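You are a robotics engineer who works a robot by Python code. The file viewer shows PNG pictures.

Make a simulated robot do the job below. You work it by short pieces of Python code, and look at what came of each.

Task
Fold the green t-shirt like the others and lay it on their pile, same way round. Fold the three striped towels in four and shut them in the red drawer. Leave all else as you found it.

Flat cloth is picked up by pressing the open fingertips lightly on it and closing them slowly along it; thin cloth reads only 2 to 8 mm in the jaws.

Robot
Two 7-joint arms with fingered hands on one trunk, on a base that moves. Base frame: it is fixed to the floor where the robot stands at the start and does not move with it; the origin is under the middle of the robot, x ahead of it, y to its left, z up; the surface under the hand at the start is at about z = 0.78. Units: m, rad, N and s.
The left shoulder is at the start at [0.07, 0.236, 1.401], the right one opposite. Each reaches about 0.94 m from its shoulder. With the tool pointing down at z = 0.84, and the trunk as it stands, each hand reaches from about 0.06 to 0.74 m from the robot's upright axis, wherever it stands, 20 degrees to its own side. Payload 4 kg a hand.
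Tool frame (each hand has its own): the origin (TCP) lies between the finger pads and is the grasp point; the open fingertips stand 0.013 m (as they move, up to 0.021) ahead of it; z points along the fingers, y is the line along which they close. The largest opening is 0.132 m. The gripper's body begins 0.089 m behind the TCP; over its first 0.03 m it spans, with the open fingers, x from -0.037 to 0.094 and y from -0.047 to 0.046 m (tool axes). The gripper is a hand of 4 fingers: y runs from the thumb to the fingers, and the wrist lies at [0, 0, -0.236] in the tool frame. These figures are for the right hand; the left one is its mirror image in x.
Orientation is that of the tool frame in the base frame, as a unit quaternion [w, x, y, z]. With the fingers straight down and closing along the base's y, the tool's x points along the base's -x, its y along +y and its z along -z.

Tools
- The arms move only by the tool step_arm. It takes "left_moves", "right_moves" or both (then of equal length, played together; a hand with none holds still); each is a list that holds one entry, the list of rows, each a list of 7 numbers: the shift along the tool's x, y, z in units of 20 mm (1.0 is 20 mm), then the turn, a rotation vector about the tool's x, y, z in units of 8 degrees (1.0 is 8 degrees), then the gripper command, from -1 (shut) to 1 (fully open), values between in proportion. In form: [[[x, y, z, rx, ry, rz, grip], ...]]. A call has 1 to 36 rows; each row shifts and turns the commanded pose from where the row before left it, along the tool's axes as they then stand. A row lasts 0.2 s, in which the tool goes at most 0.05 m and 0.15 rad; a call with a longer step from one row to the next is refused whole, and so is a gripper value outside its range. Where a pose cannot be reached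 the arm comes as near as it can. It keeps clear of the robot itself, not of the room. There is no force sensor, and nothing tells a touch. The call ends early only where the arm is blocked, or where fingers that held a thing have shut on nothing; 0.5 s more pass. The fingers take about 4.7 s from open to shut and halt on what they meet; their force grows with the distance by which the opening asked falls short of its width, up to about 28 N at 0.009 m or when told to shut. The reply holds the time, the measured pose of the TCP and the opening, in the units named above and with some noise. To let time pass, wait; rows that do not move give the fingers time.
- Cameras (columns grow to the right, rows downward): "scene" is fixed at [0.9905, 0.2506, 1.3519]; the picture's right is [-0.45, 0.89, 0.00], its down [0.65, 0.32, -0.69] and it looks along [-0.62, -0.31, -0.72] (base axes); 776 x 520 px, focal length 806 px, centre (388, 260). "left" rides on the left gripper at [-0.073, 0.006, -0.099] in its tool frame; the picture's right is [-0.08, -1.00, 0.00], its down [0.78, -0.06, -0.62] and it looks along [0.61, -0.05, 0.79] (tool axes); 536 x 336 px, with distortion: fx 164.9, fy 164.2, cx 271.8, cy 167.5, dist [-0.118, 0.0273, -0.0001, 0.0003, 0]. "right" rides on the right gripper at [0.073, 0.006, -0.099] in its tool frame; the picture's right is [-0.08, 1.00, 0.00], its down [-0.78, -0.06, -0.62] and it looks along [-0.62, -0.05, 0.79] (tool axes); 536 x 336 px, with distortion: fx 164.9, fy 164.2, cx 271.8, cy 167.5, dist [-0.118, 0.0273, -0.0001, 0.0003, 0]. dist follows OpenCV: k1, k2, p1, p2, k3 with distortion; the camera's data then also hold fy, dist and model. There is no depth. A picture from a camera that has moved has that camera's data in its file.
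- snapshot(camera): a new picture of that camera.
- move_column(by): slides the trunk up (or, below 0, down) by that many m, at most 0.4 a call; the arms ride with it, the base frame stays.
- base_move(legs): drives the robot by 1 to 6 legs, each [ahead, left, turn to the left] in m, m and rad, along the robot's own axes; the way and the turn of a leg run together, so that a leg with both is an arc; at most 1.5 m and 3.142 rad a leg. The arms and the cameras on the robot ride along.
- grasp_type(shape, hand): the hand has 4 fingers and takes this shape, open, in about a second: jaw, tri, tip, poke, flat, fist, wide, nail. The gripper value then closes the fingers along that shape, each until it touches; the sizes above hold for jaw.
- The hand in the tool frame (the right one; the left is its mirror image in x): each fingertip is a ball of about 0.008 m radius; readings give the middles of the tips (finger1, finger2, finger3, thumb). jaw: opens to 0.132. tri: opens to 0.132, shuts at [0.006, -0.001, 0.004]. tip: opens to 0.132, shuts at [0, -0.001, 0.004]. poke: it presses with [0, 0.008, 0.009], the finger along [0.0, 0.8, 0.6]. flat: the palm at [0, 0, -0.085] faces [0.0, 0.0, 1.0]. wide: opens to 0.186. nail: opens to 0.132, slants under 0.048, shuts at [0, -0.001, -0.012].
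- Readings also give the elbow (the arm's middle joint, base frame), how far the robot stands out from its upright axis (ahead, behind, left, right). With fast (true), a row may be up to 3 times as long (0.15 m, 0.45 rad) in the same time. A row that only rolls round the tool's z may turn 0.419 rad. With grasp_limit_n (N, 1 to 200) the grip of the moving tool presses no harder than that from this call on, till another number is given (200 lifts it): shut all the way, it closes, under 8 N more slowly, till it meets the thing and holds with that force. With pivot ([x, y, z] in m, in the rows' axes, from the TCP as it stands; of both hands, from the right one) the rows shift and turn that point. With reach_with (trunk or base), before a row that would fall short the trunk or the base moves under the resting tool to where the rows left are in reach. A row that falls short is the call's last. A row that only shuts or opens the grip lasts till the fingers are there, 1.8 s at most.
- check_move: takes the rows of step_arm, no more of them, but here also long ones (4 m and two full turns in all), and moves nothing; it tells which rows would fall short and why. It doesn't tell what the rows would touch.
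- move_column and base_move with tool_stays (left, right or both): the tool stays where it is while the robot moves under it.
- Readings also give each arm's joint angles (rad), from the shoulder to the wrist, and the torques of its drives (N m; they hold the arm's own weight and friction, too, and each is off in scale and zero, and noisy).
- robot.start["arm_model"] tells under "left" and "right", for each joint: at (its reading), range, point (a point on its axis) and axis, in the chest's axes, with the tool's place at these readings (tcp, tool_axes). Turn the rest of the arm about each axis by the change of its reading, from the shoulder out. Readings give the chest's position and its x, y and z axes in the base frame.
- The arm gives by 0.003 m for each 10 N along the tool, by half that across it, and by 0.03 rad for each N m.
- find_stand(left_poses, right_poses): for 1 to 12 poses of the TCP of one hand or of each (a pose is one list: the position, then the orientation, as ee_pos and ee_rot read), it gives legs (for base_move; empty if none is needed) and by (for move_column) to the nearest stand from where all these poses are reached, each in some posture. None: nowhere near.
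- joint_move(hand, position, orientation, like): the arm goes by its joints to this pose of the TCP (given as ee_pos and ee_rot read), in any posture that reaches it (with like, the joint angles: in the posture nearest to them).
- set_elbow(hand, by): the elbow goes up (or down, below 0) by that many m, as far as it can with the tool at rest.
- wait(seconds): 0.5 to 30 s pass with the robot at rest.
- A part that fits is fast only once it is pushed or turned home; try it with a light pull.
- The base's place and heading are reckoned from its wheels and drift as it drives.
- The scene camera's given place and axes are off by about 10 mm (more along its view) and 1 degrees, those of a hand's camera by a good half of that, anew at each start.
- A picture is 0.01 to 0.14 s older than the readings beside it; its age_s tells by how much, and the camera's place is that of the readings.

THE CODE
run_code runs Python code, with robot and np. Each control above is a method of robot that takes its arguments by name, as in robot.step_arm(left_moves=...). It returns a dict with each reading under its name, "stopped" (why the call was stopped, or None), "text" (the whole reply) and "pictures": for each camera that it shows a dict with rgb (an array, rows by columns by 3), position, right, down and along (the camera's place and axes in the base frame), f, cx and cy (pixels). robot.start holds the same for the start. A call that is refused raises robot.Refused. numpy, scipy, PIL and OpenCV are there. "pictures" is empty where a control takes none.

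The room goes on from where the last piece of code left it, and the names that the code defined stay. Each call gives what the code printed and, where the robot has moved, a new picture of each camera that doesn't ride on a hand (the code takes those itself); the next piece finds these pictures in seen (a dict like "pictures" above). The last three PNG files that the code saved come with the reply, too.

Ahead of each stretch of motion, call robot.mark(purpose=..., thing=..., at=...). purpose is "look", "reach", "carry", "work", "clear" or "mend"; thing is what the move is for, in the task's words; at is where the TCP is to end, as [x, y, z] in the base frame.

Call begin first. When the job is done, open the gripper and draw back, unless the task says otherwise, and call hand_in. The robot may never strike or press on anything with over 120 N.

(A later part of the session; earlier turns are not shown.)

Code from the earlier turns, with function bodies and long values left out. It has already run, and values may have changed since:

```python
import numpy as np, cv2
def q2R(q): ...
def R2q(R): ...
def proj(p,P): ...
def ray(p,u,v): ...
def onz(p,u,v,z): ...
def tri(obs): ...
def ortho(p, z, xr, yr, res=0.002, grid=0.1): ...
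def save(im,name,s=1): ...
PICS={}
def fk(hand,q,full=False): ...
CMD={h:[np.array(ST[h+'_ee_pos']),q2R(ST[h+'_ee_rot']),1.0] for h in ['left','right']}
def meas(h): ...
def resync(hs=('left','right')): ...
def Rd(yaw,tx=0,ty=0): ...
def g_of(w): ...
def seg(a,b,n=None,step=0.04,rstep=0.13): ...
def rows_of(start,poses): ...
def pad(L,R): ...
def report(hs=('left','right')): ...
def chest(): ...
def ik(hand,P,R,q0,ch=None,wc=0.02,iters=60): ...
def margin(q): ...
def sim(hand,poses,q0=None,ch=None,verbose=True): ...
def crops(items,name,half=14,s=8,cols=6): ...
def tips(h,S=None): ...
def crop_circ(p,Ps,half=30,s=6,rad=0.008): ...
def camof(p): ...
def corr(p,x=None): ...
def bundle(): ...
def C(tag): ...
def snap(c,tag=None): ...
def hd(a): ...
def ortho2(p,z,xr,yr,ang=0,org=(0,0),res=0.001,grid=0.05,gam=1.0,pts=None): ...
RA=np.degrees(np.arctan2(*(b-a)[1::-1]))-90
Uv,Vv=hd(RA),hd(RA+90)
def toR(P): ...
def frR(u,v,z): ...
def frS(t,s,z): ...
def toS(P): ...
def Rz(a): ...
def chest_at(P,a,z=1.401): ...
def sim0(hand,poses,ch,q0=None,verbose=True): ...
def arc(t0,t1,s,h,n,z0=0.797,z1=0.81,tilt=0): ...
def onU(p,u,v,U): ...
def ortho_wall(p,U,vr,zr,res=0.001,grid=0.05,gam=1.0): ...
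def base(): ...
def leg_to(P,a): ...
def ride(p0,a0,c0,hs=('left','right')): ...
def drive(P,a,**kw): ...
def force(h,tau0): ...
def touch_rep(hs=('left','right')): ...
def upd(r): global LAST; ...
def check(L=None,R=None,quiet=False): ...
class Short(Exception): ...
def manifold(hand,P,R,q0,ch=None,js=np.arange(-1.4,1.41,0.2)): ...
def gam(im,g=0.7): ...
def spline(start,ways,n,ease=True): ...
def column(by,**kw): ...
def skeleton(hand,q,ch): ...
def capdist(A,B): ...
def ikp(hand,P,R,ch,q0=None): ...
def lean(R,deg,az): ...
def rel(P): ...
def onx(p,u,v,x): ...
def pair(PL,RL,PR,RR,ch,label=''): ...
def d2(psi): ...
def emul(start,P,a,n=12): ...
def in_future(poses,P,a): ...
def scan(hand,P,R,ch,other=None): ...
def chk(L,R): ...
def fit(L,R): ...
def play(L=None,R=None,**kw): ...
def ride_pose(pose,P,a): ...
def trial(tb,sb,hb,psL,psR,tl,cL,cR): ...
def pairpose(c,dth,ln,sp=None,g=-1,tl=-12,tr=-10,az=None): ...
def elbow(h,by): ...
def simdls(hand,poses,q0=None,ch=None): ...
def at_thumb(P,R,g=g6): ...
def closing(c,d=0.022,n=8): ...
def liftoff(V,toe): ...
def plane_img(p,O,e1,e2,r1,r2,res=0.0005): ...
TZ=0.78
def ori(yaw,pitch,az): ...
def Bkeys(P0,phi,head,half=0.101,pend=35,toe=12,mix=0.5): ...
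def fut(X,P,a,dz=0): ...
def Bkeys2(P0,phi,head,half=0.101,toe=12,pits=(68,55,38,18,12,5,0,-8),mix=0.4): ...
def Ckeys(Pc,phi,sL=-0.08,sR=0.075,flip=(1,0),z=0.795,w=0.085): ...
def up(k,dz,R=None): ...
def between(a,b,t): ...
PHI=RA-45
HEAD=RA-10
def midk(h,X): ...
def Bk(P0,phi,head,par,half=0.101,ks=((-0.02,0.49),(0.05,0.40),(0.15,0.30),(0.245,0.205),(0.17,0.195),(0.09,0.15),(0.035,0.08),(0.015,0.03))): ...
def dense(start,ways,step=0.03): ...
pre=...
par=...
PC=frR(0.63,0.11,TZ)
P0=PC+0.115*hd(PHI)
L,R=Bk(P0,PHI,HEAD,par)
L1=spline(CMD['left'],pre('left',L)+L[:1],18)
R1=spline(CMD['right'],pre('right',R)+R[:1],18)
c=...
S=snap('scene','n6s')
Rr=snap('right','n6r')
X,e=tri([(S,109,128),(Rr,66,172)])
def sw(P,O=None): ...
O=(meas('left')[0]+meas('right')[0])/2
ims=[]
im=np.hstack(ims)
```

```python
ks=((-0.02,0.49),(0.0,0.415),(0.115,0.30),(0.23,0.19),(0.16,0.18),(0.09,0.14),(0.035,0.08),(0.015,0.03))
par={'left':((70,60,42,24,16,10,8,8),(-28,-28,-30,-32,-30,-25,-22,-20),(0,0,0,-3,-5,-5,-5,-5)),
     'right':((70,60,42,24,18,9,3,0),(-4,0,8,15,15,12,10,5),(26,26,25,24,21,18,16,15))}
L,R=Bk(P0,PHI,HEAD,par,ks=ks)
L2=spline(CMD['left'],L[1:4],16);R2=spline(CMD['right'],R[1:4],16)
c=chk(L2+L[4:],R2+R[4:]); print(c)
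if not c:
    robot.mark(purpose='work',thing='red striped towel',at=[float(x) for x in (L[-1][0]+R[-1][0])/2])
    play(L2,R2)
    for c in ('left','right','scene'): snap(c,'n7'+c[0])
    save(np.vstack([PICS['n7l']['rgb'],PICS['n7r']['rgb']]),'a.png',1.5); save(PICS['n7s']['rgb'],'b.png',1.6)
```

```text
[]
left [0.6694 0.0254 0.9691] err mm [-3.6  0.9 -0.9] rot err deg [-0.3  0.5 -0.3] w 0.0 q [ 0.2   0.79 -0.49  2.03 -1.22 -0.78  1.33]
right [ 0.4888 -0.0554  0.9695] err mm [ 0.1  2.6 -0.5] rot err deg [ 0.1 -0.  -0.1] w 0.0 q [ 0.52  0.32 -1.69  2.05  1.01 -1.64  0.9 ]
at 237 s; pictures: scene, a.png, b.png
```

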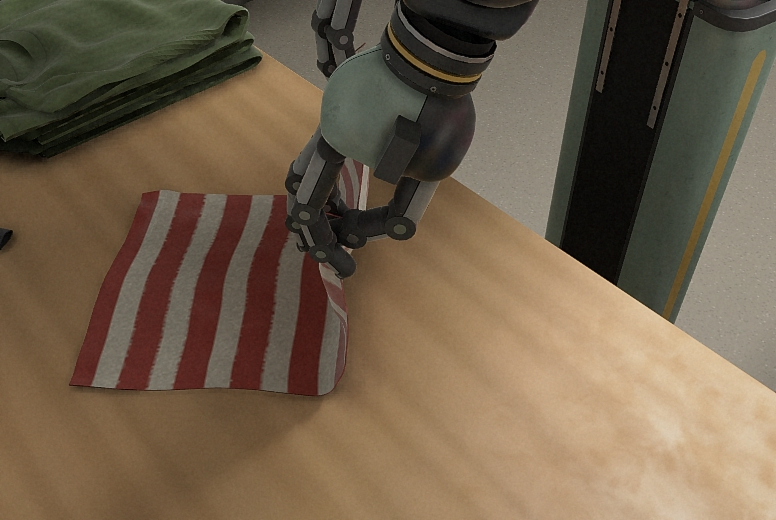

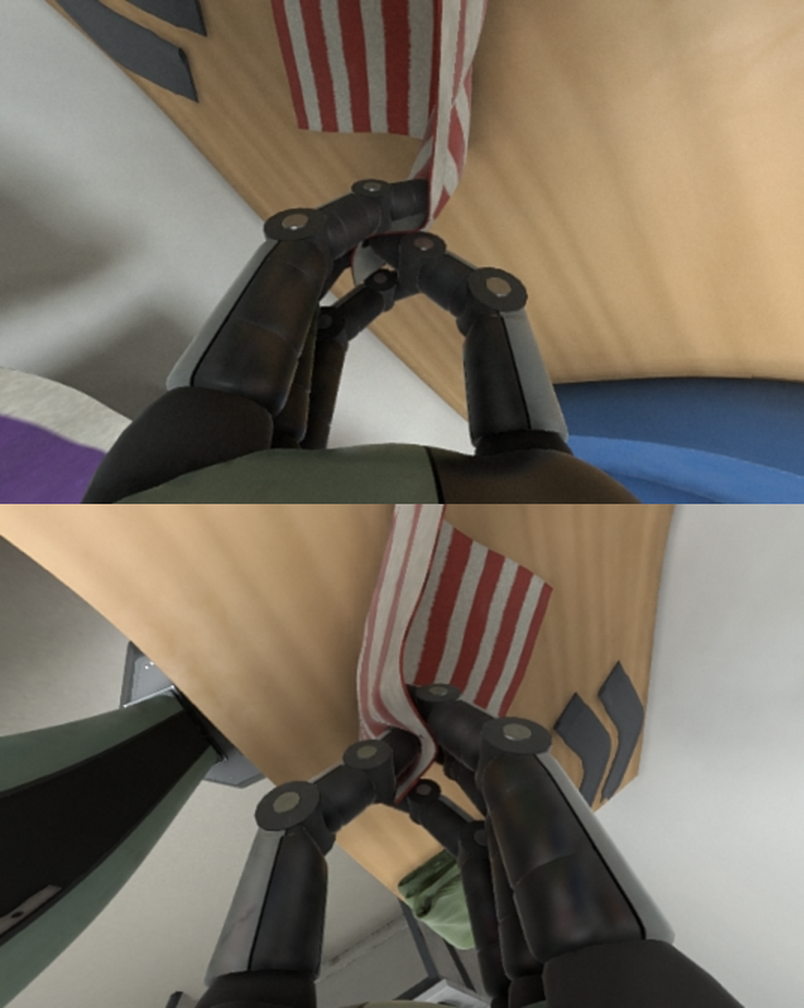

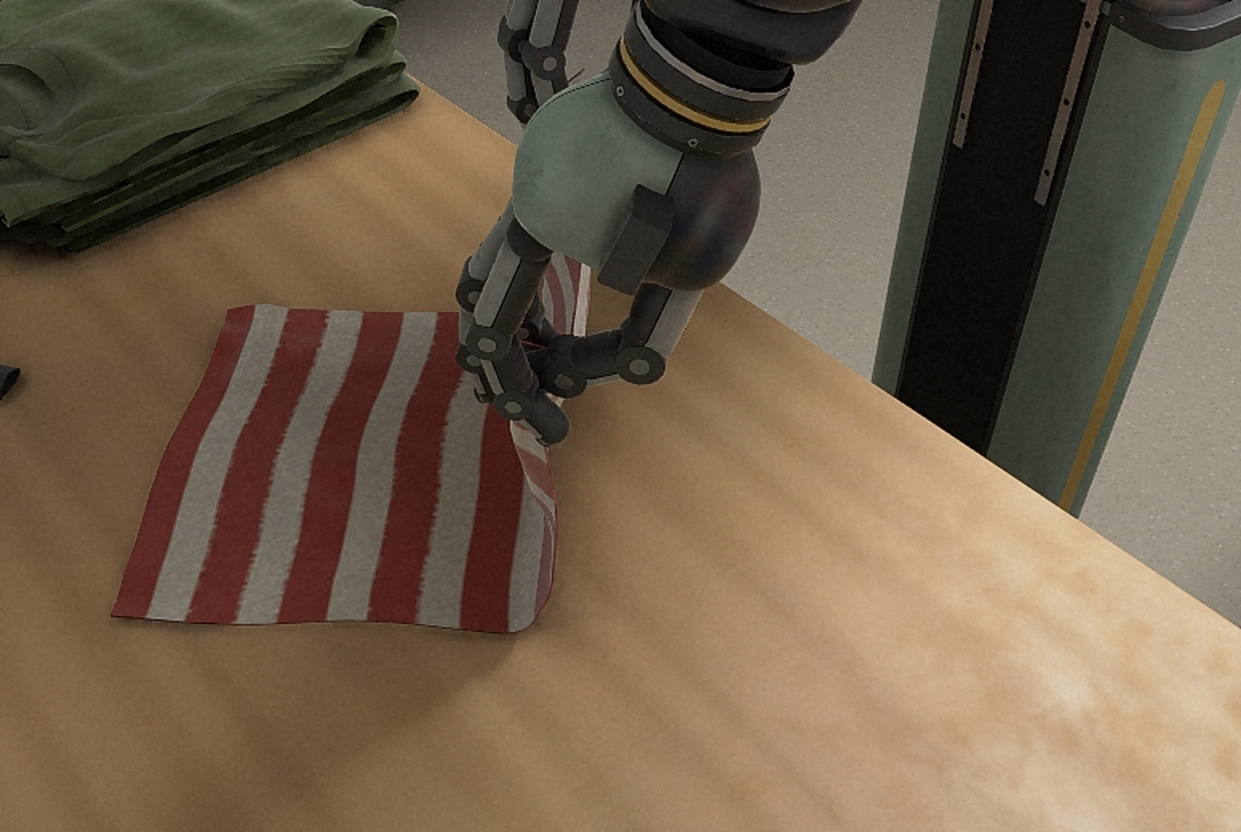

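```python
def tab(tag,z=0.783,O=None,ang=None,xr=(-0.30,0.08),yr=(-0.18,0.18),pts=None,g=0.8):
    O=P0 if O is None else O
    return ortho2(C(tag),z,xr,yr,ang=PHI if ang is None else ang,org=O[:2],res=0.001,gam=g,pts=pts)
save(np.hstack([tab('n7s'),tab('n7l'),tab('n7r')]),'a.png',1.3)
print(sw(onz(C('n7s'),70,385,0.783)),sw(onz(C('n7s'),143,193,0.783)),sw(onz(C('n7l'),199,85,0.783)),sw(onz(C('n7r'),368,56,0.783)))
print(sw(meas('left')[0]),sw(meas('right')[0]))
```

```text
[0.004 0.092 0.003] [ 0.    -0.159  0.003] [-0.015  0.101  0.003] [-0.008  0.102  0.003]
[0.232 0.098 0.189] [ 0.232 -0.1    0.19 ]
at 237 s; pictures: a.png
```

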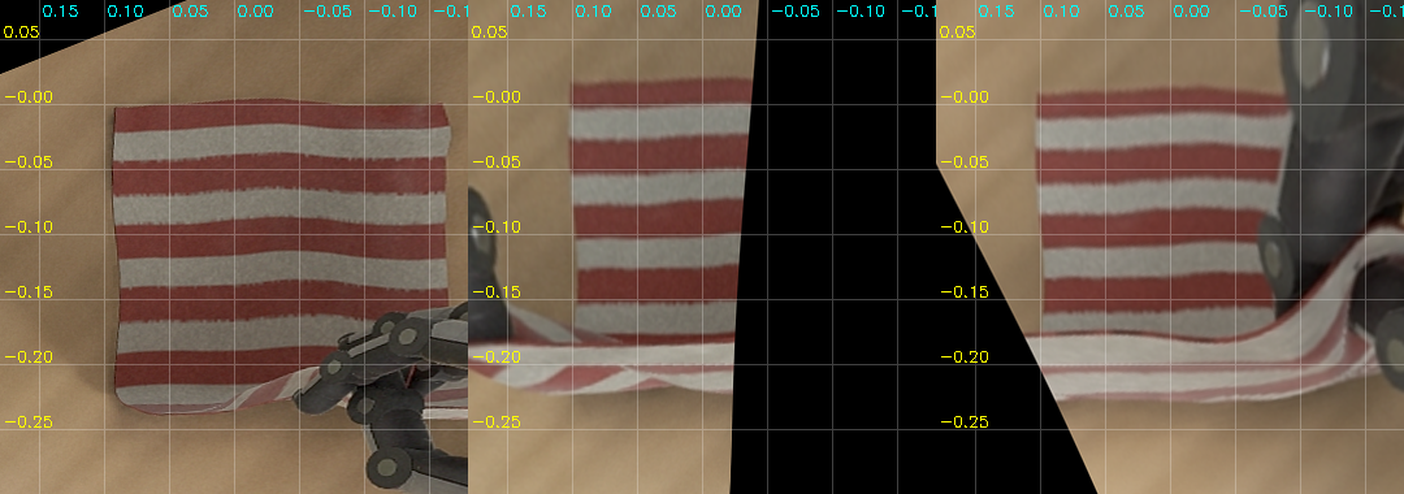

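```python
def at_sw(s,w,h,O=None):
    P=(P0 if O is None else O)-s*hd(PHI)+w*hd(PHI+90); P[2]=TZ+h; return P
Lw=[(at_sw(s,w,h),k[1],-1) for (s,w,h),k in zip(((0.16,0.090,0.185),(0.085,0.083,0.145),(0.03,0.080,0.08),(0.010,0.080,0.032)),L[4:])]
Rw=[(at_sw(s,w,h),k[1],-1) for (s,w,h),k in zip(((0.165,-0.110,0.18),(0.092,-0.117,0.14),(0.04,-0.120,0.078),(0.020,-0.120,0.032)),R[4:])]
L3=spline(CMD['left'],Lw,16);R3=spline(CMD['right'],Rw,16)
c=chk(L3,R3); print(c)
if not c:
    play(L3,R3)
    for c in ('left','right','scene'): snap(c,'n8'+c[0])
    save(np.vstack([PICS['n8l']['rgb'],PICS['n8r']['rgb']]),'a.png',1.5); save(PICS['n8s']['rgb'][60:460,0:520],'b.png',2.4)
```

```text
[]
left [ 0.7421 -0.1867  0.8099] err mm [-1.7 -1.9 -2.1] rot err deg [-0.1  0.5 -0. ] w 0.0 q [ 0.92 -0.08 -1.02  0.28 -0.81 -0.59  0.74]
right [ 0.558  -0.2563  0.813 ] err mm [0.8 1.1 1. ] rot err deg [-0.1 -0.1  0. ] w 0.0 q [ 0.2  -0.1  -0.32  1.25  0.29 -1.46  0.39]
at 241 s; pictures: scene, a.png, b.png
```

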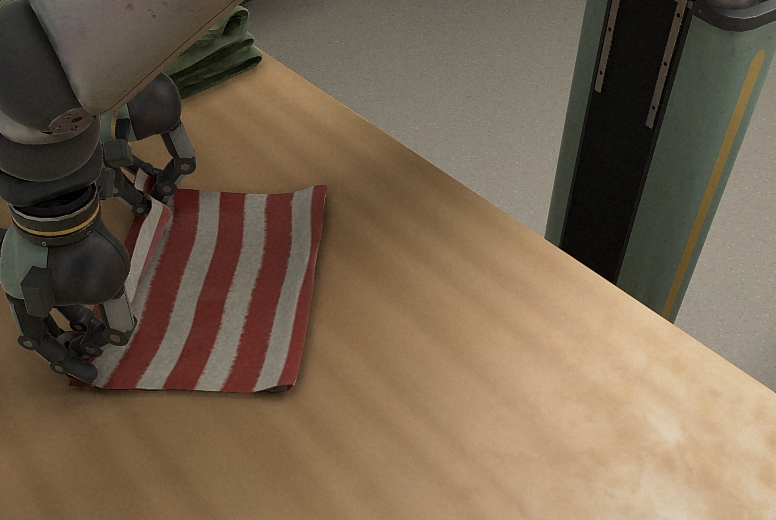

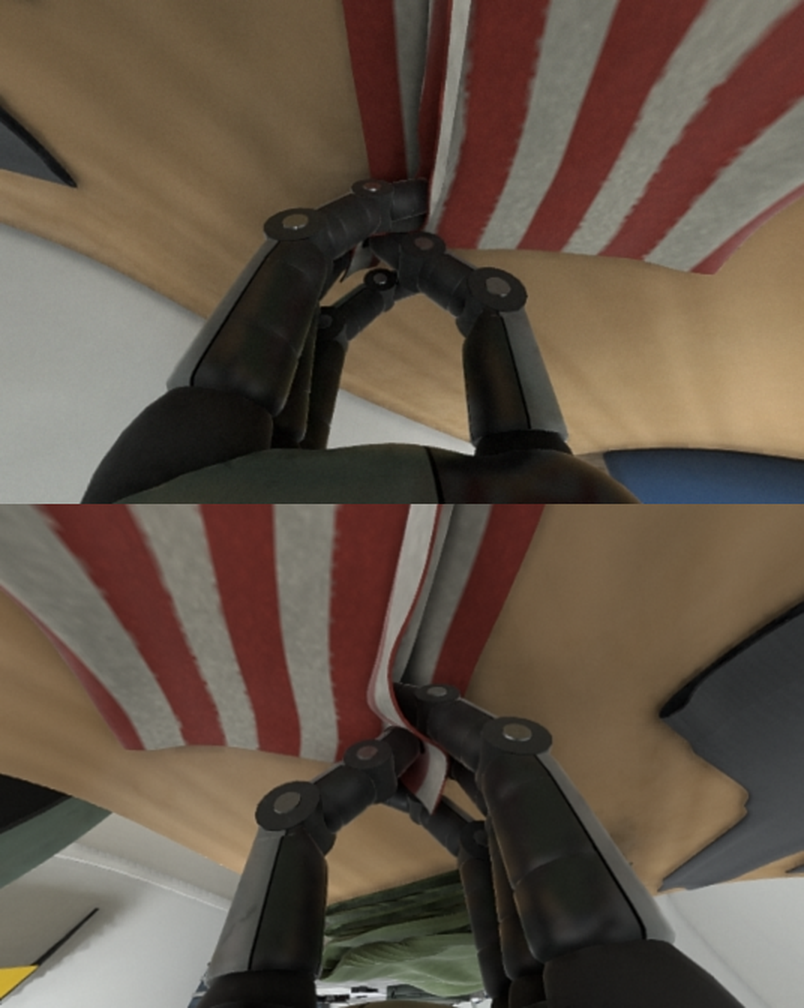

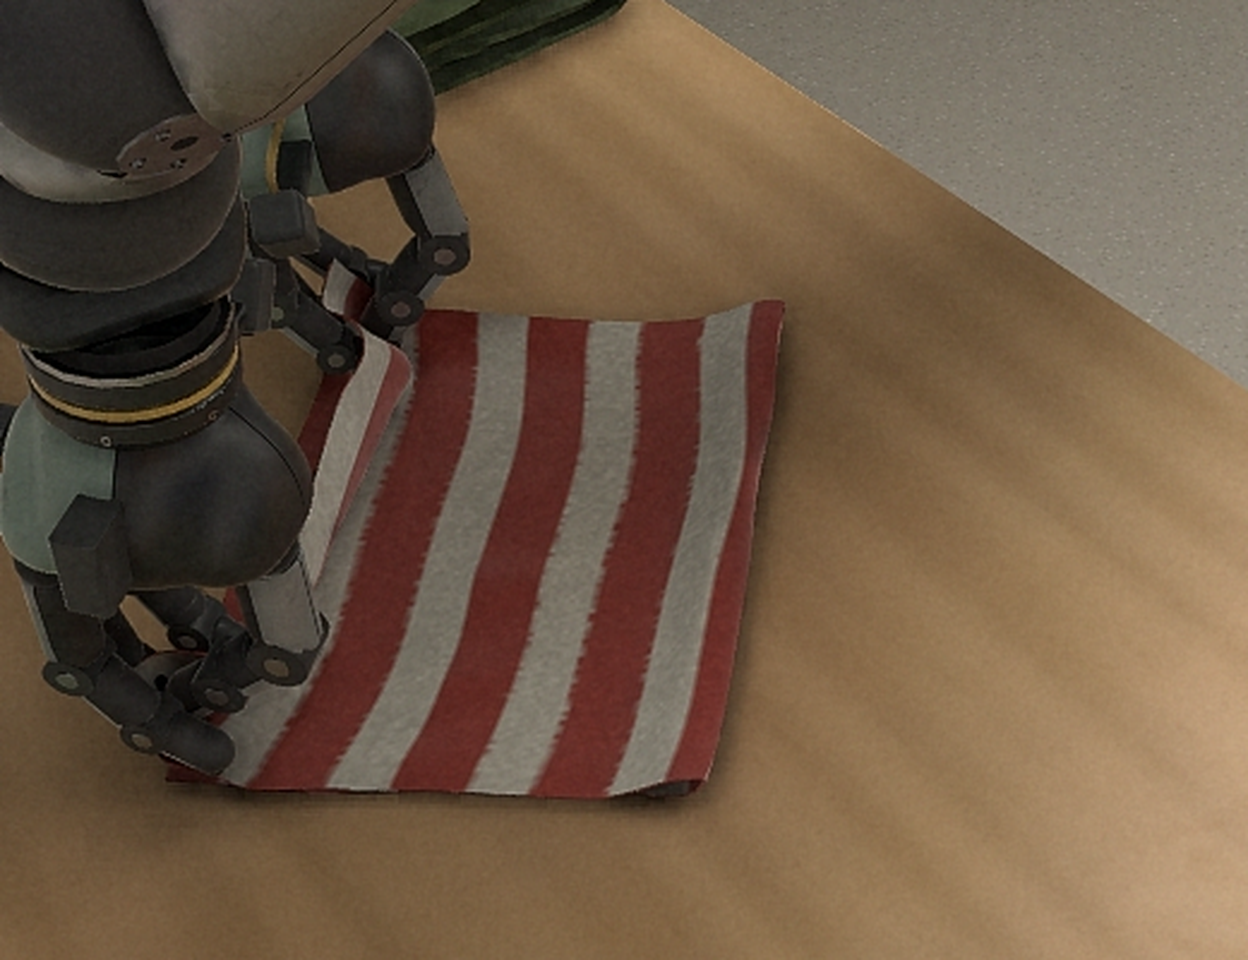

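```python
save(np.hstack([tab('n8s',0.786),tab('n8l',0.786),tab('n8r',0.786)]),'a.png',1.4)
print(np.round(tips('left'),3),np.round(tips('right'),3))
```

```text
[[ 0.718 -0.187  0.807]
 [ 0.748 -0.202  0.803]
 [ 0.76  -0.169  0.812]
 [ 0.744 -0.191  0.811]] [[ 0.573 -0.238  0.811]
 [ 0.563 -0.264  0.805]
 [ 0.532 -0.262  0.814]
 [ 0.556 -0.254  0.811]]
at 241 s; pictures: a.png
```

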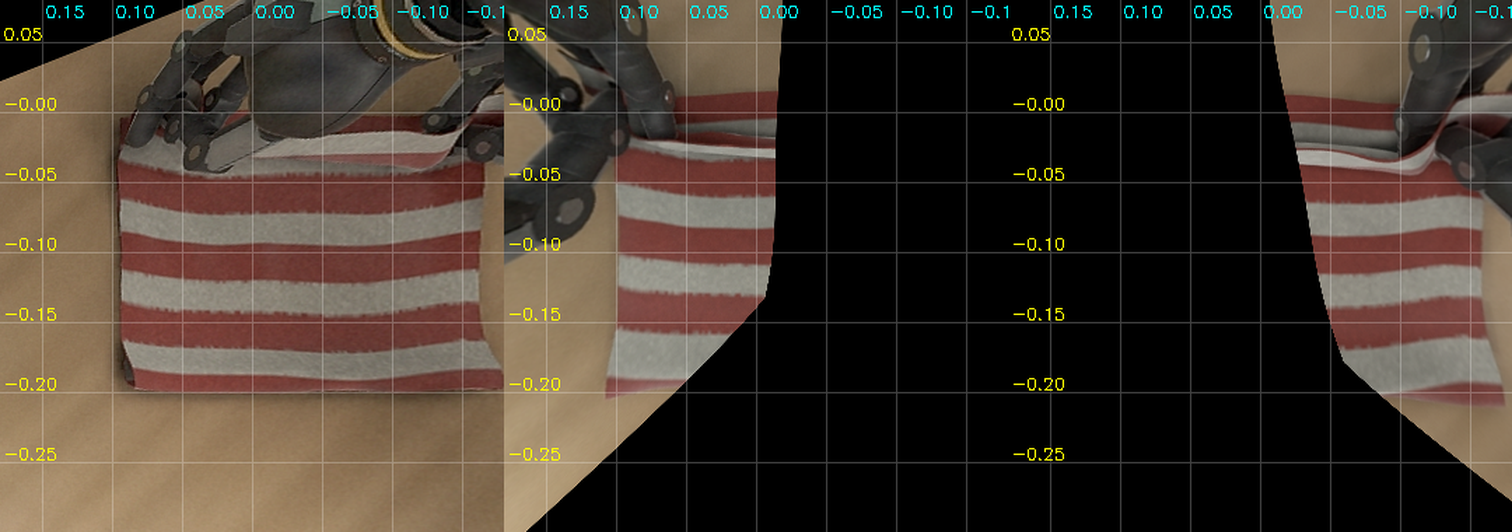

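```python
robot.mark(purpose='mend',thing='red striped towel',at=[float(x) for x in at_sw(0.046,-0.02,0.032)])
upL=[(at_sw(0.05,0.080,0.10),L[6][1],-1),(at_sw(0.125,0.081,0.165),L[4][1],-1),(at_sw(0.215,0.082,0.185),L[3][1],-1)]
upR=[(at_sw(0.06,-0.120,0.098),R[6][1],-1),(at_sw(0.13,-0.119,0.16),R[4][1],-1),(at_sw(0.22,-0.118,0.18),R[3][1],-1)]
Lw=[(at_sw(s,0.080,h),k[1],-1) for (s,h),k in zip(((0.15,0.162),(0.095,0.122),(0.057,0.073),(0.041,0.032)),L[4:])]
Rw=[(at_sw(s,-0.120,h),k[1],-1) for (s,h),k in zip(((0.155,0.157),(0.102,0.118),(0.066,0.071),(0.051,0.032)),R[4:])]
L3=spline(CMD['left'],upL,11)+spline(upL[-1],Lw,13);R3=spline(CMD['right'],upR,11)+spline(upR[-1],Rw,13)
c=chk(L3,R3); print(c)
if not c:
    play(L3,R3)
    for c in ('left','right','scene'): snap(c,'n9'+c[0])
    save(np.hstack([tab('n9s',0.786),tab('n9l',0.786),tab('n9r',0.786)]),'a.png',1.4); save(PICS['n9s']['rgb'][60:460,0:520],'b.png',2.4)
```

```text
[]
left [ 0.7297 -0.1569  0.811 ] err mm [-1.4 -0.4 -1. ] rot err deg [-0.1  0.4  0.1] w 0.0 q [ 0.86  0.11 -1.18  0.66 -0.93 -0.58  1.04]
right [ 0.5457 -0.227   0.8128] err mm [1.2 2.2 0.8] rot err deg [ 0.  -0.1  0. ] w 0.0 q [ 0.14 -0.09 -0.38  1.32  0.31 -1.47  0.43]
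at 247 s; pictures: scene, a.png, b.png
```

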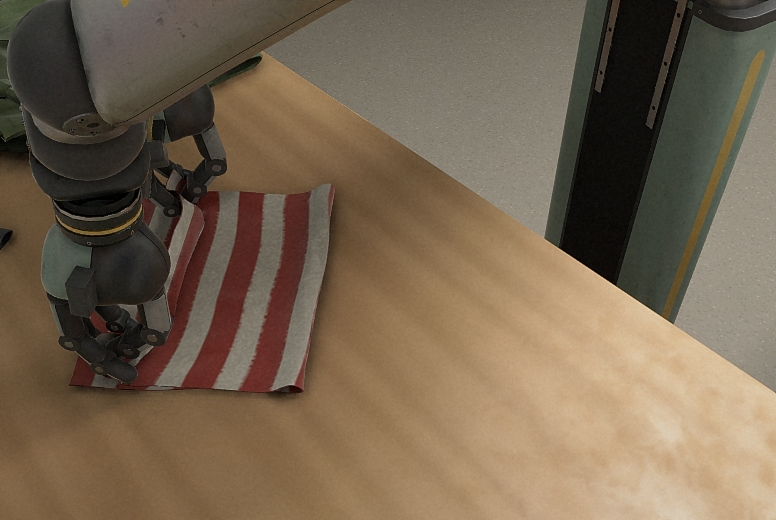

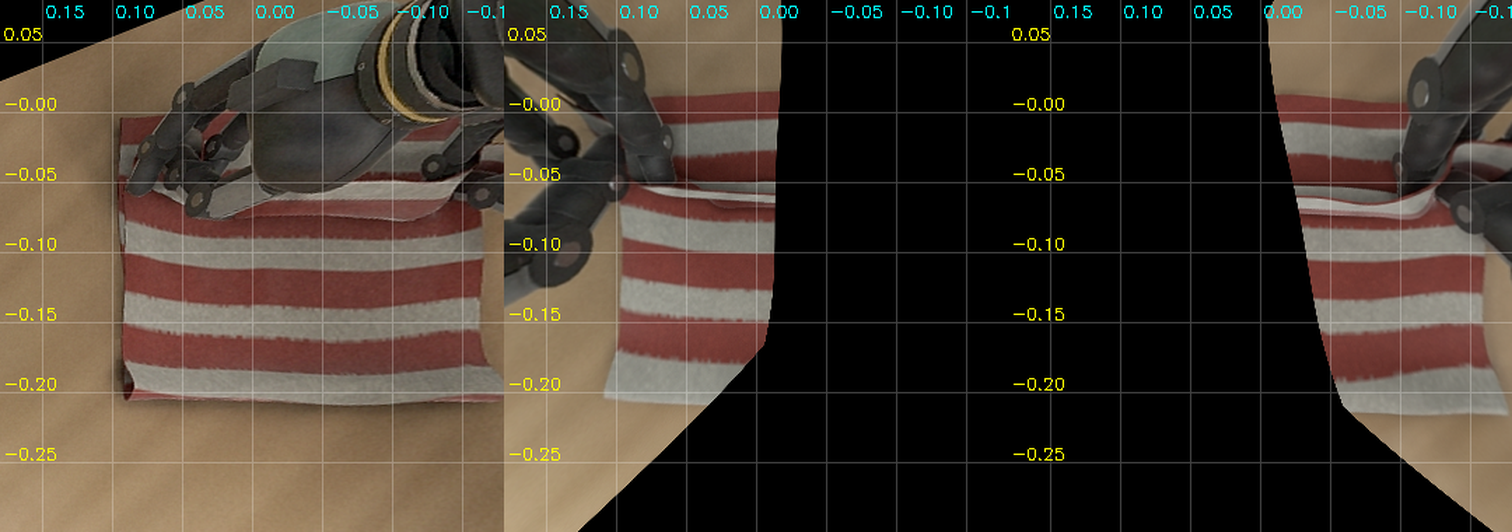

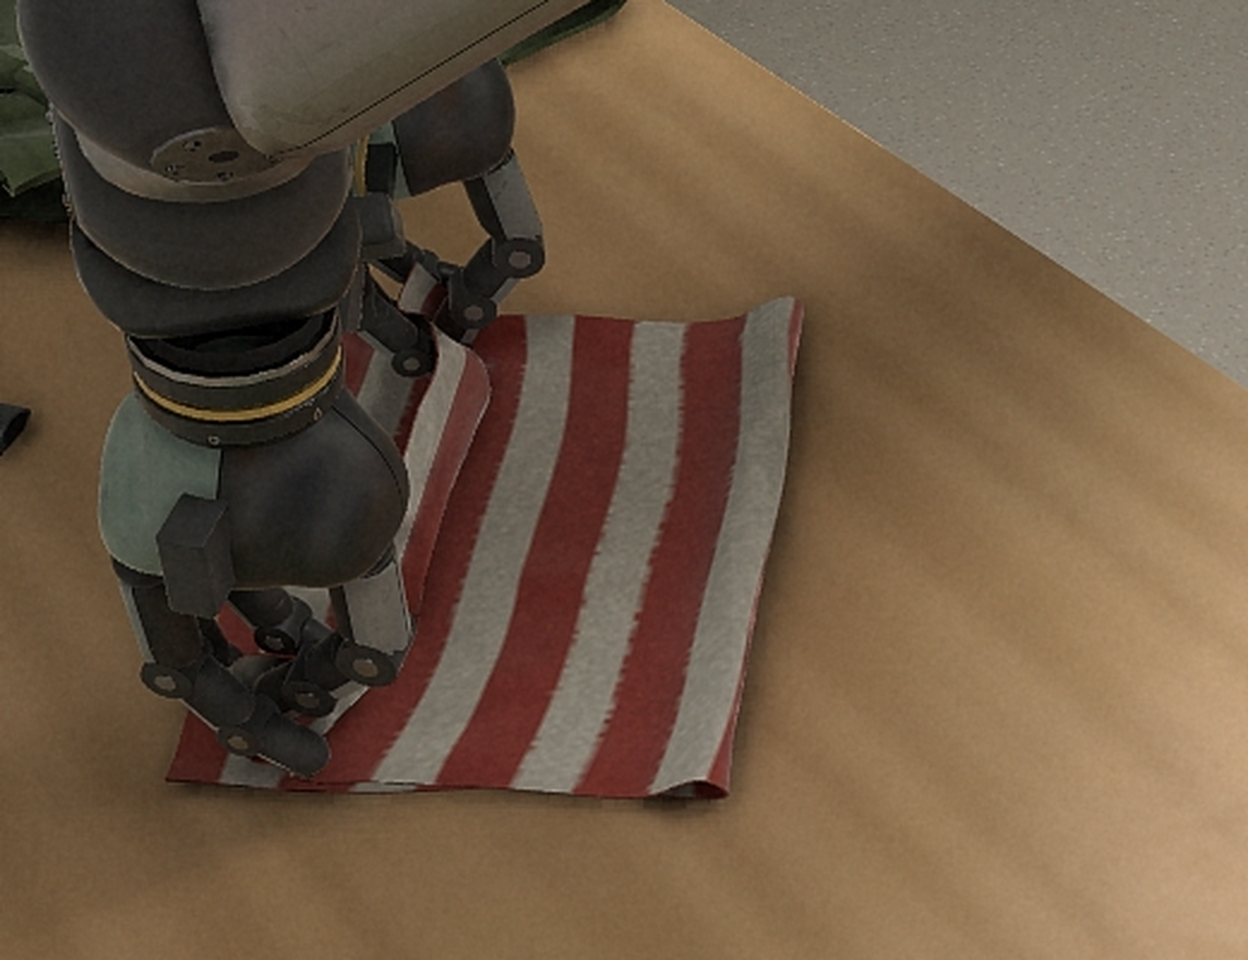

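```python
def releaseB(h,azs):
    p,Rm,_=CMD[h]; d=hd(PHI); z=np.array([0,0,1.]); az=HEAD+azs
    return [(p+0.004*d,Rm,-1),(p+0.010*d,Rm,g_of(0.02)),(p+0.018*d,lean(Rm,1,az),g_of(0.035)),(p+0.030*d,lean(Rm,3,az),g_of(0.045)),(p+0.044*d+0.002*z,lean(Rm,6,az),g_of(0.05)),(p+0.056*d+0.010*z,lean(Rm,8,az),g_of(0.05)),(p+0.062*d+0.035*z,lean(Rm,10,az),g_of(0.05)),(p+0.058*d+0.07*z,lean(Rm,12,az),g_of(0.05)),(p+0.045*d+0.11*z,lean(Rm,14,az),g_of(0.05)),(p+0.03*d+0.14*z,lean(Rm,15,az),g_of(0.05))]
L4,R4=releaseB('left',-20),releaseB('right',5)
c=chk(L4,R4); print(c)
if not c:
    robot.mark(purpose='clear',thing='red striped towel',at=[float(x) for x in (L4[-1][0]+R4[-1][0])/2])
    play(L4,R4)
    for c in ('left','right','scene'): snap(c,'m0'+c[0])
    save(np.hstack([tab('m0s',0.786),tab('m0l',0.786),tab('m0r',0.786)]),'a.png',1.4); save(PICS['m0s']['rgb'][60:460,0:520],'b.png',2.4)
```

```text
[]
left [ 0.7444 -0.183   0.9522] err mm [1.  0.9 0.2] rot err deg [ 0.2 -0.3 -0. ] w 0.0498 q [ 0.84  0.36 -1.06  1.33 -1.05 -0.81  1.3 ]
right [ 0.5547 -0.2551  0.952 ] err mm [-2.1  1.4 -0. ] rot err deg [0.1 0.1 0.1] w 0.0495 q [ 0.09  0.09 -0.5   1.82  0.38 -1.62  0.48]
at 249 s; pictures: scene, a.png, b.png
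```

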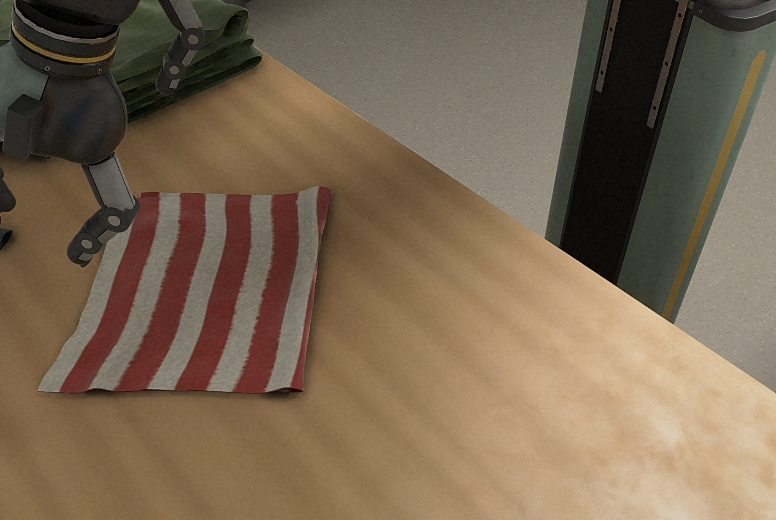

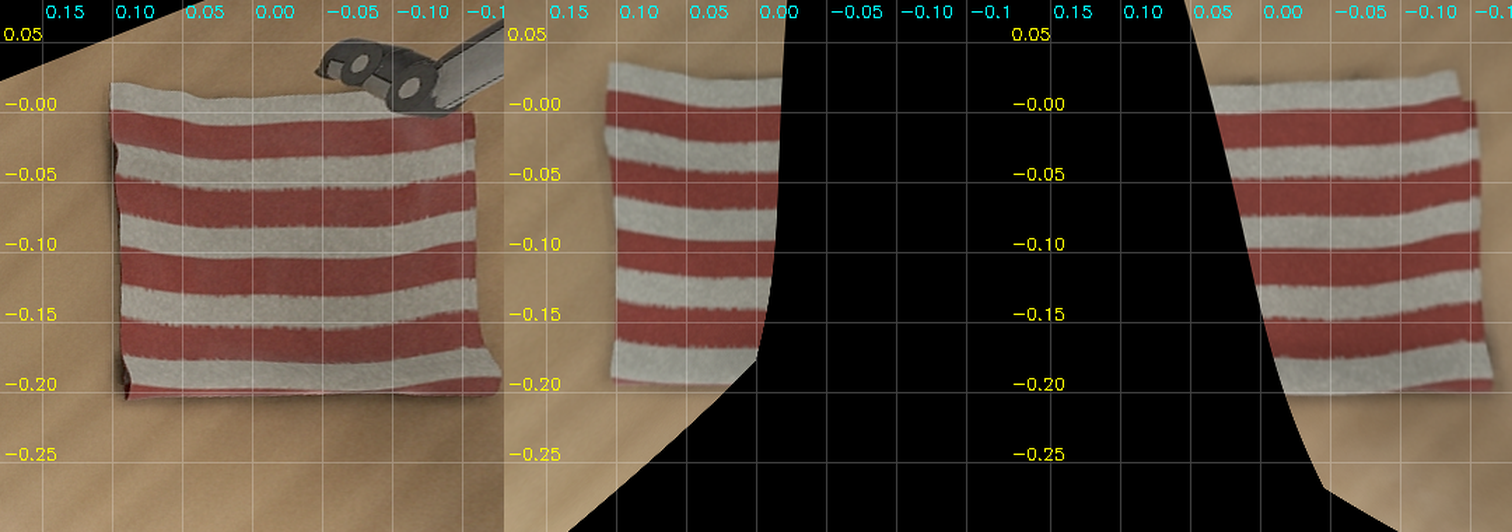

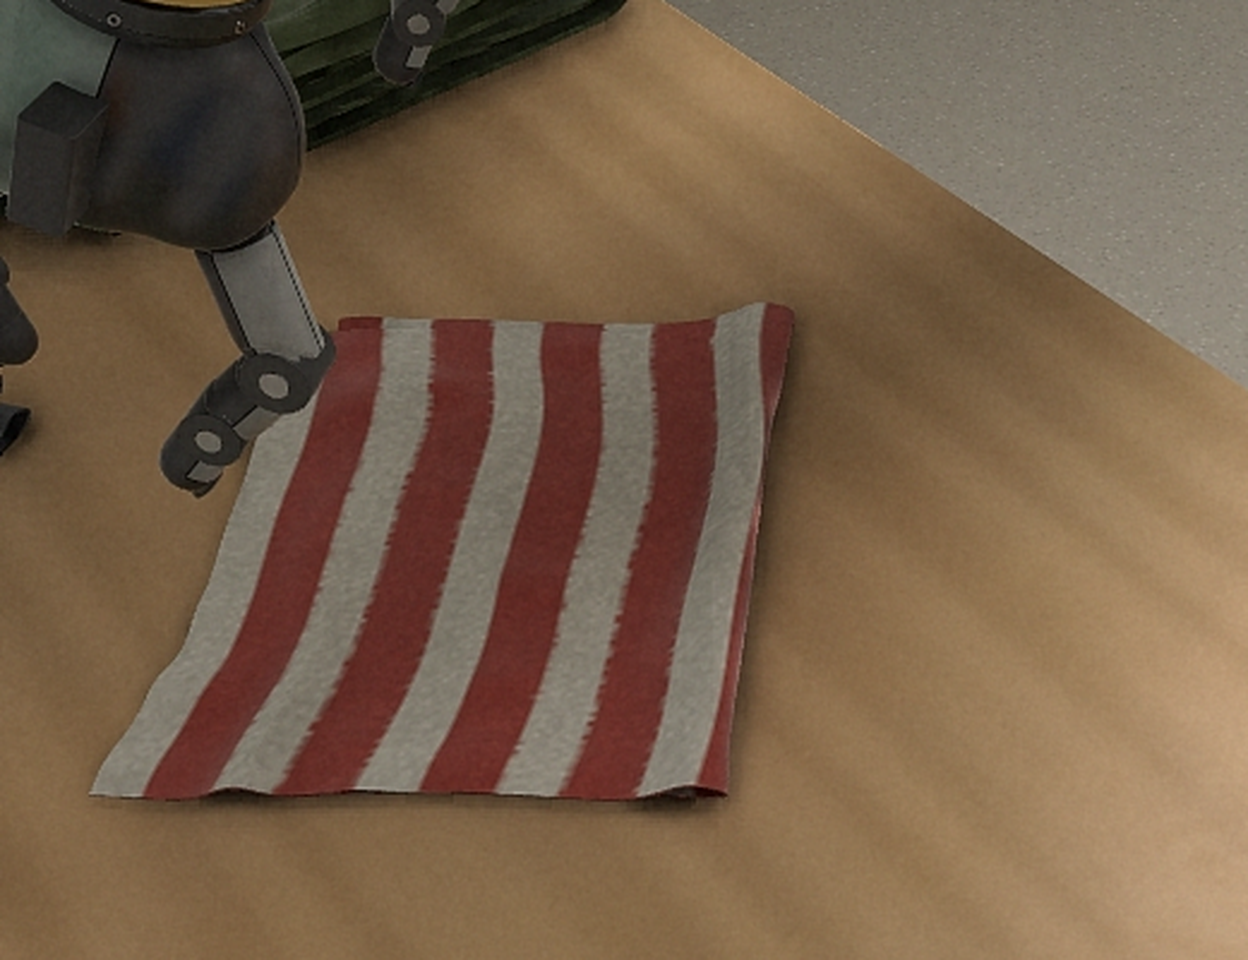

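```python
tags=['left1','right1','left2','right2','left3','right3','left4','left5','left6','right6','m0l','m0r']
H0=frR(0.29,-0.27,0.68); ims=[]
for t in tags:
    im=PICS[t]['rgb'].copy(); uv,ok=proj(C(t),H0)
    if ok: cv2.circle(im,(int(uv[0]),int(uv[1])),12,(0,255,0),1)
    cv2.putText(im,t+str(toR(C(t)['position'])),(5,15),0,0.5,(255,255,0),1); ims.append(im)
save(np.vstack([np.hstack(ims[i:i+3]) for i in range(0,12,3)]),'a.png',1)
```

```text
at 249 s; pictures: a.png
```

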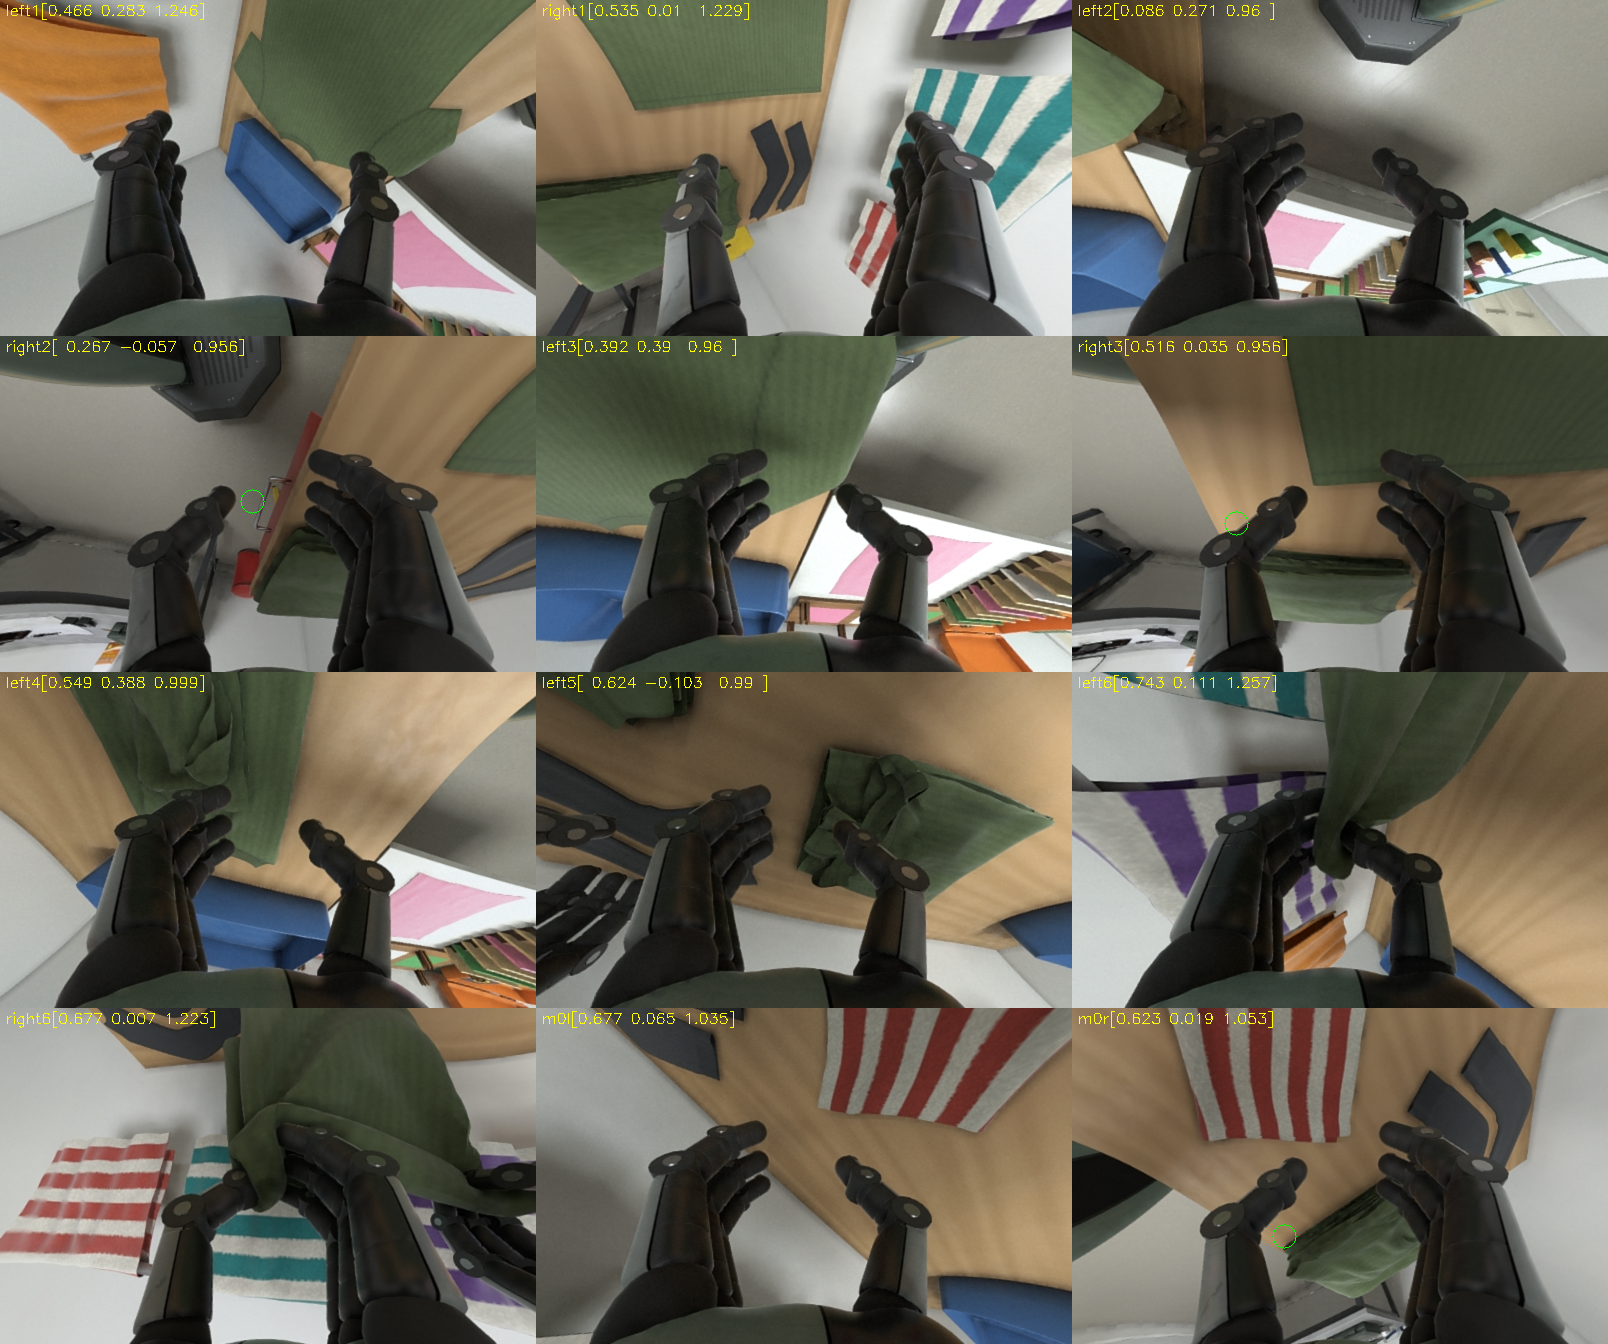

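```python
save(PICS['right2']['rgb'][60:280,190:360],'a.png',5)
Hh=frR(0.31,-0.27,0.68)
def pull_keys(pitch,yaw=0,trav=0.30):
    Rm=Rd(RA+yaw,-pitch); pre_=Hh-0.10*Rm[:,2]
    return [(frR(0.42,-0.10,0.98),Rd(RA-5,-15),g_of(0.05)),(frR(0.24,-0.22,0.90),Rd(RA,-30),g_of(0.05)),(pre_,Rm,g_of(0.05)),(Hh,Rm,g_of(0.05))]+[(Hh-t*Uv,Rm,g_of(0.05)) for t in (0.1,0.2,trav)]
for a in (-10,-30,-50,-70):
  for ch in (1.45,1.3):
    for pit in (35,55):
        X=fut(pull_keys(pit),base()[0],RA+a,1.45-ch)
        r=robot.check_move(right_moves=[rows_of(CMD['right'],X[(0 if a>-20 else 1):])])
        print(a,ch,pit,[(str(v)[:110]) for k,v in r.items() if 'fall short' in k])
```

```text
-10 1.45 35 ["row 2, 3, 4, 5, 6, 7 (row 2: the arm would meet the robot's body; short by 0.173 m and 0.192 rad; another post"]
-10 1.45 55 ["row 2, 3, 4, 5, 6, 7 (row 2: the arm would meet the robot's body; short by 0.173 m and 0.192 rad; the last pos"]
-10 1.3 35 ['row 1, 2, 3, 4, 5, 6, 7 (row 1: joint 4, 6 at its end (1 is at the shoulder); short by 0.066 m and 0.105 rad; ']
-10 1.3 55 ['row 1, 2, 3, 4, 5, 6, 7 (row 1: joint 4, 6 at its end (1 is at the shoulder); short by 0.066 m and 0.105 rad; ']
-30 1.45 35 []
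-30 1.45 55 []
-30 1.3 35 ['row 1, 2, 3, 4, 5, 6 (row 1: joint 4, 5 at its end (1 is at the shoulder); short by 0.074 m and 0.227 rad; ano']
-30 1.3 55 ['row 1, 2, 3, 4, 5, 6 (row 1: joint 4, 5 at its end (1 is at the shoulder); short by 0.074 m and 0.227 rad; ano']
-50 1.45 35 []
-50 1.45 55 []
-50 1.3 35 ["row 2, 3, 4, 5, 6 (row 2: the arm would meet the robot's body; short by 0.084 m and 0.052 rad; another posture"]
-50 1.3 55 ["row 2, 3, 4, 5, 6 (row 2: the arm would meet the robot's body; short by 0.139 m and 0.367 rad; another posture"]
-70 1.45 35 []
-70 1.45 55 ['row 3 (row 3: the arm is stretched; short by 0.006 m and 0.0 rad; another posture of the arm reaches the last ']
-70 1.3 35 ["row 2, 3, 4, 5, 6 (row 2: the arm would meet the robot's body; short by 0.111 m and 0.052 rad; another posture"]
-70 1.3 55 ["row 2, 3, 4, 5, 6 (row 2: the arm would meet the robot's body; short by 0.148 m and 0.384 rad; another posture"]
at 249 s; pictures: scene, a.png
```

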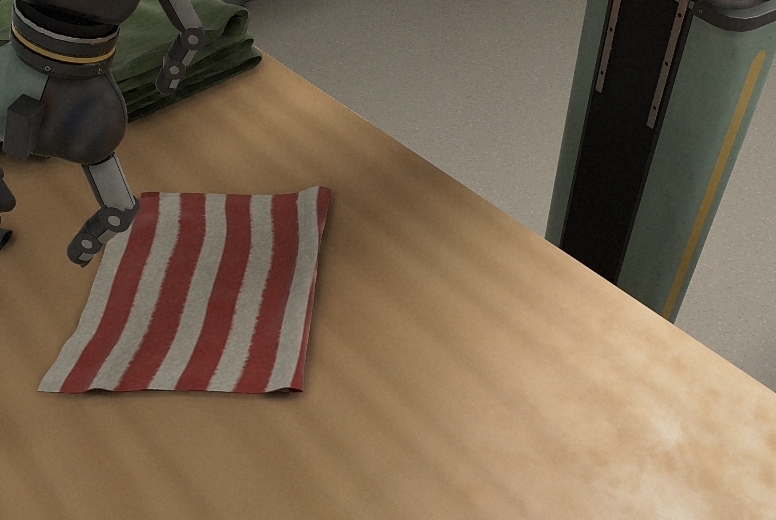

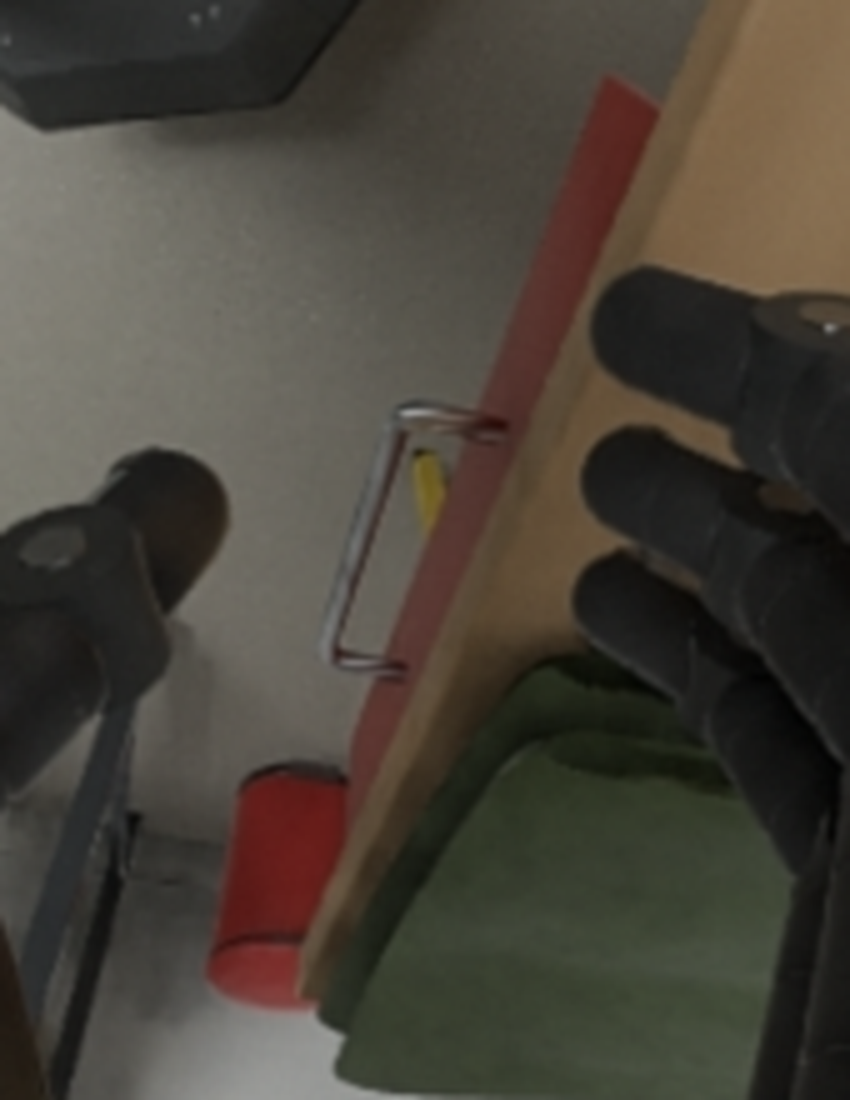

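```python
p=C('right2')
for U in (0.345,0.36,0.375):
    a=onU(p,190+505/5,60+428/5,U); b=onU(p,190+405/5,60+670/5,U)
    print(U,'feet',toR(a),toR(b),'bar',toR(onz(p,190+400/5,60+412/5,a[2])),toR(onz(p,190+332/5,60+658/5,b[2])),'front low corner',toR(onU(p,190+608/5,60+75/5,U)))
print('table edge',toR(onz(p,190+750/5,60+0/5,0.78)),toR(onz(p,190+320/5,60+1000/5,0.78)))
Hh=frR(0.315,-0.27,0.68)
for mids in ([(0.45,-0.22,1.0,-15,-10),(0.27,-0.33,0.93,-10,-15)],[(0.42,-0.12,0.98,-10,-5),(0.27,-0.27,0.90,0,-10)],[(0.42,-0.15,0.98,-10,-5),(0.25,-0.30,0.86,0,-5)]):
    for pit in (25,35,45):
        Rm=Rd(RA,-pit); X=[(frR(u,v,z),Rd(RA+y,t),g_of(0.05)) for u,v,z,y,t in mids]+[(Hh-0.09*Rm[:,2],Rm,g_of(0.05)),(Hh,Rm,g_of(0.05))]+[(Hh-t*Uv,Rm,g_of(0.05)) for t in (0.1,0.2,0.3)]
        print(pit,chk(None,X)); 
        if not chk(None,X): print(np.round(simdls('right',dense(CMD['right'],X))[::5],2))
```

```text
0.345 feet [ 0.345 -0.191  0.699] [ 0.345 -0.319  0.703] bar [ 0.307 -0.196  0.699] [ 0.312 -0.32   0.703] front low corner [ 0.345 -0.076  0.652]
0.36 feet [ 0.36  -0.217  0.65 ] [ 0.36  -0.369  0.655] bar [ 0.315 -0.222  0.65 ] [ 0.321 -0.371  0.655] front low corner [ 0.36  -0.08   0.593]
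0.375 feet [ 0.375 -0.243  0.601] [ 0.375 -0.419  0.606] bar [ 0.322 -0.249  0.601] [ 0.329 -0.421  0.606] front low corner [ 0.375 -0.083  0.535]
table edge [ 0.333 -0.047  0.78 ] [ 0.35  -0.495  0.78 ]
25 [('right', "row 3, 4, 5, 6, 7 (row 3: the arm would meet the robot's body; short by 0.175 m and 0.244 ")]
35 [('right', "row 3, 4, 5, 6, 7 (row 3: the arm would meet the robot's body; short by 0.183 m and 0.384 ")]
45 [('right', "row 3, 4, 5, 6, 7 (row 3: the arm would meet the robot's body; short by 0.193 m and 0.541 ")]
25 [('right', "row 2, 3, 4, 5, 6, 7 (row 2: the arm would meet the robot's body; short by 0.023 m and 0.0")]
35 [('right', "row 2, 3, 4, 5, 6, 7 (row 2: the arm would meet the robot's body; short by 0.023 m and 0.0")]
45 [('right', "row 2, 3, 4, 5, 6, 7 (row 2: the arm would meet the robot's body; short by 0.023 m and 0.0")]
25 [('right', "row 2, 3, 4, 5, 6, 7 (row 2: the arm would meet the robot's body; short by 0.031 m and 0.0")]
35 [('right', "row 2, 3, 4, 5, 6, 7 (row 2: the arm would meet the robot's body; short by 0.031 m and 0.0")]
45 [('right', "row 2, 3, 4, 5, 6, 7 (row 2: the arm would meet the robot's body; short by 0.031 m and 0.0")]
at 249 s; pictures: scene
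```

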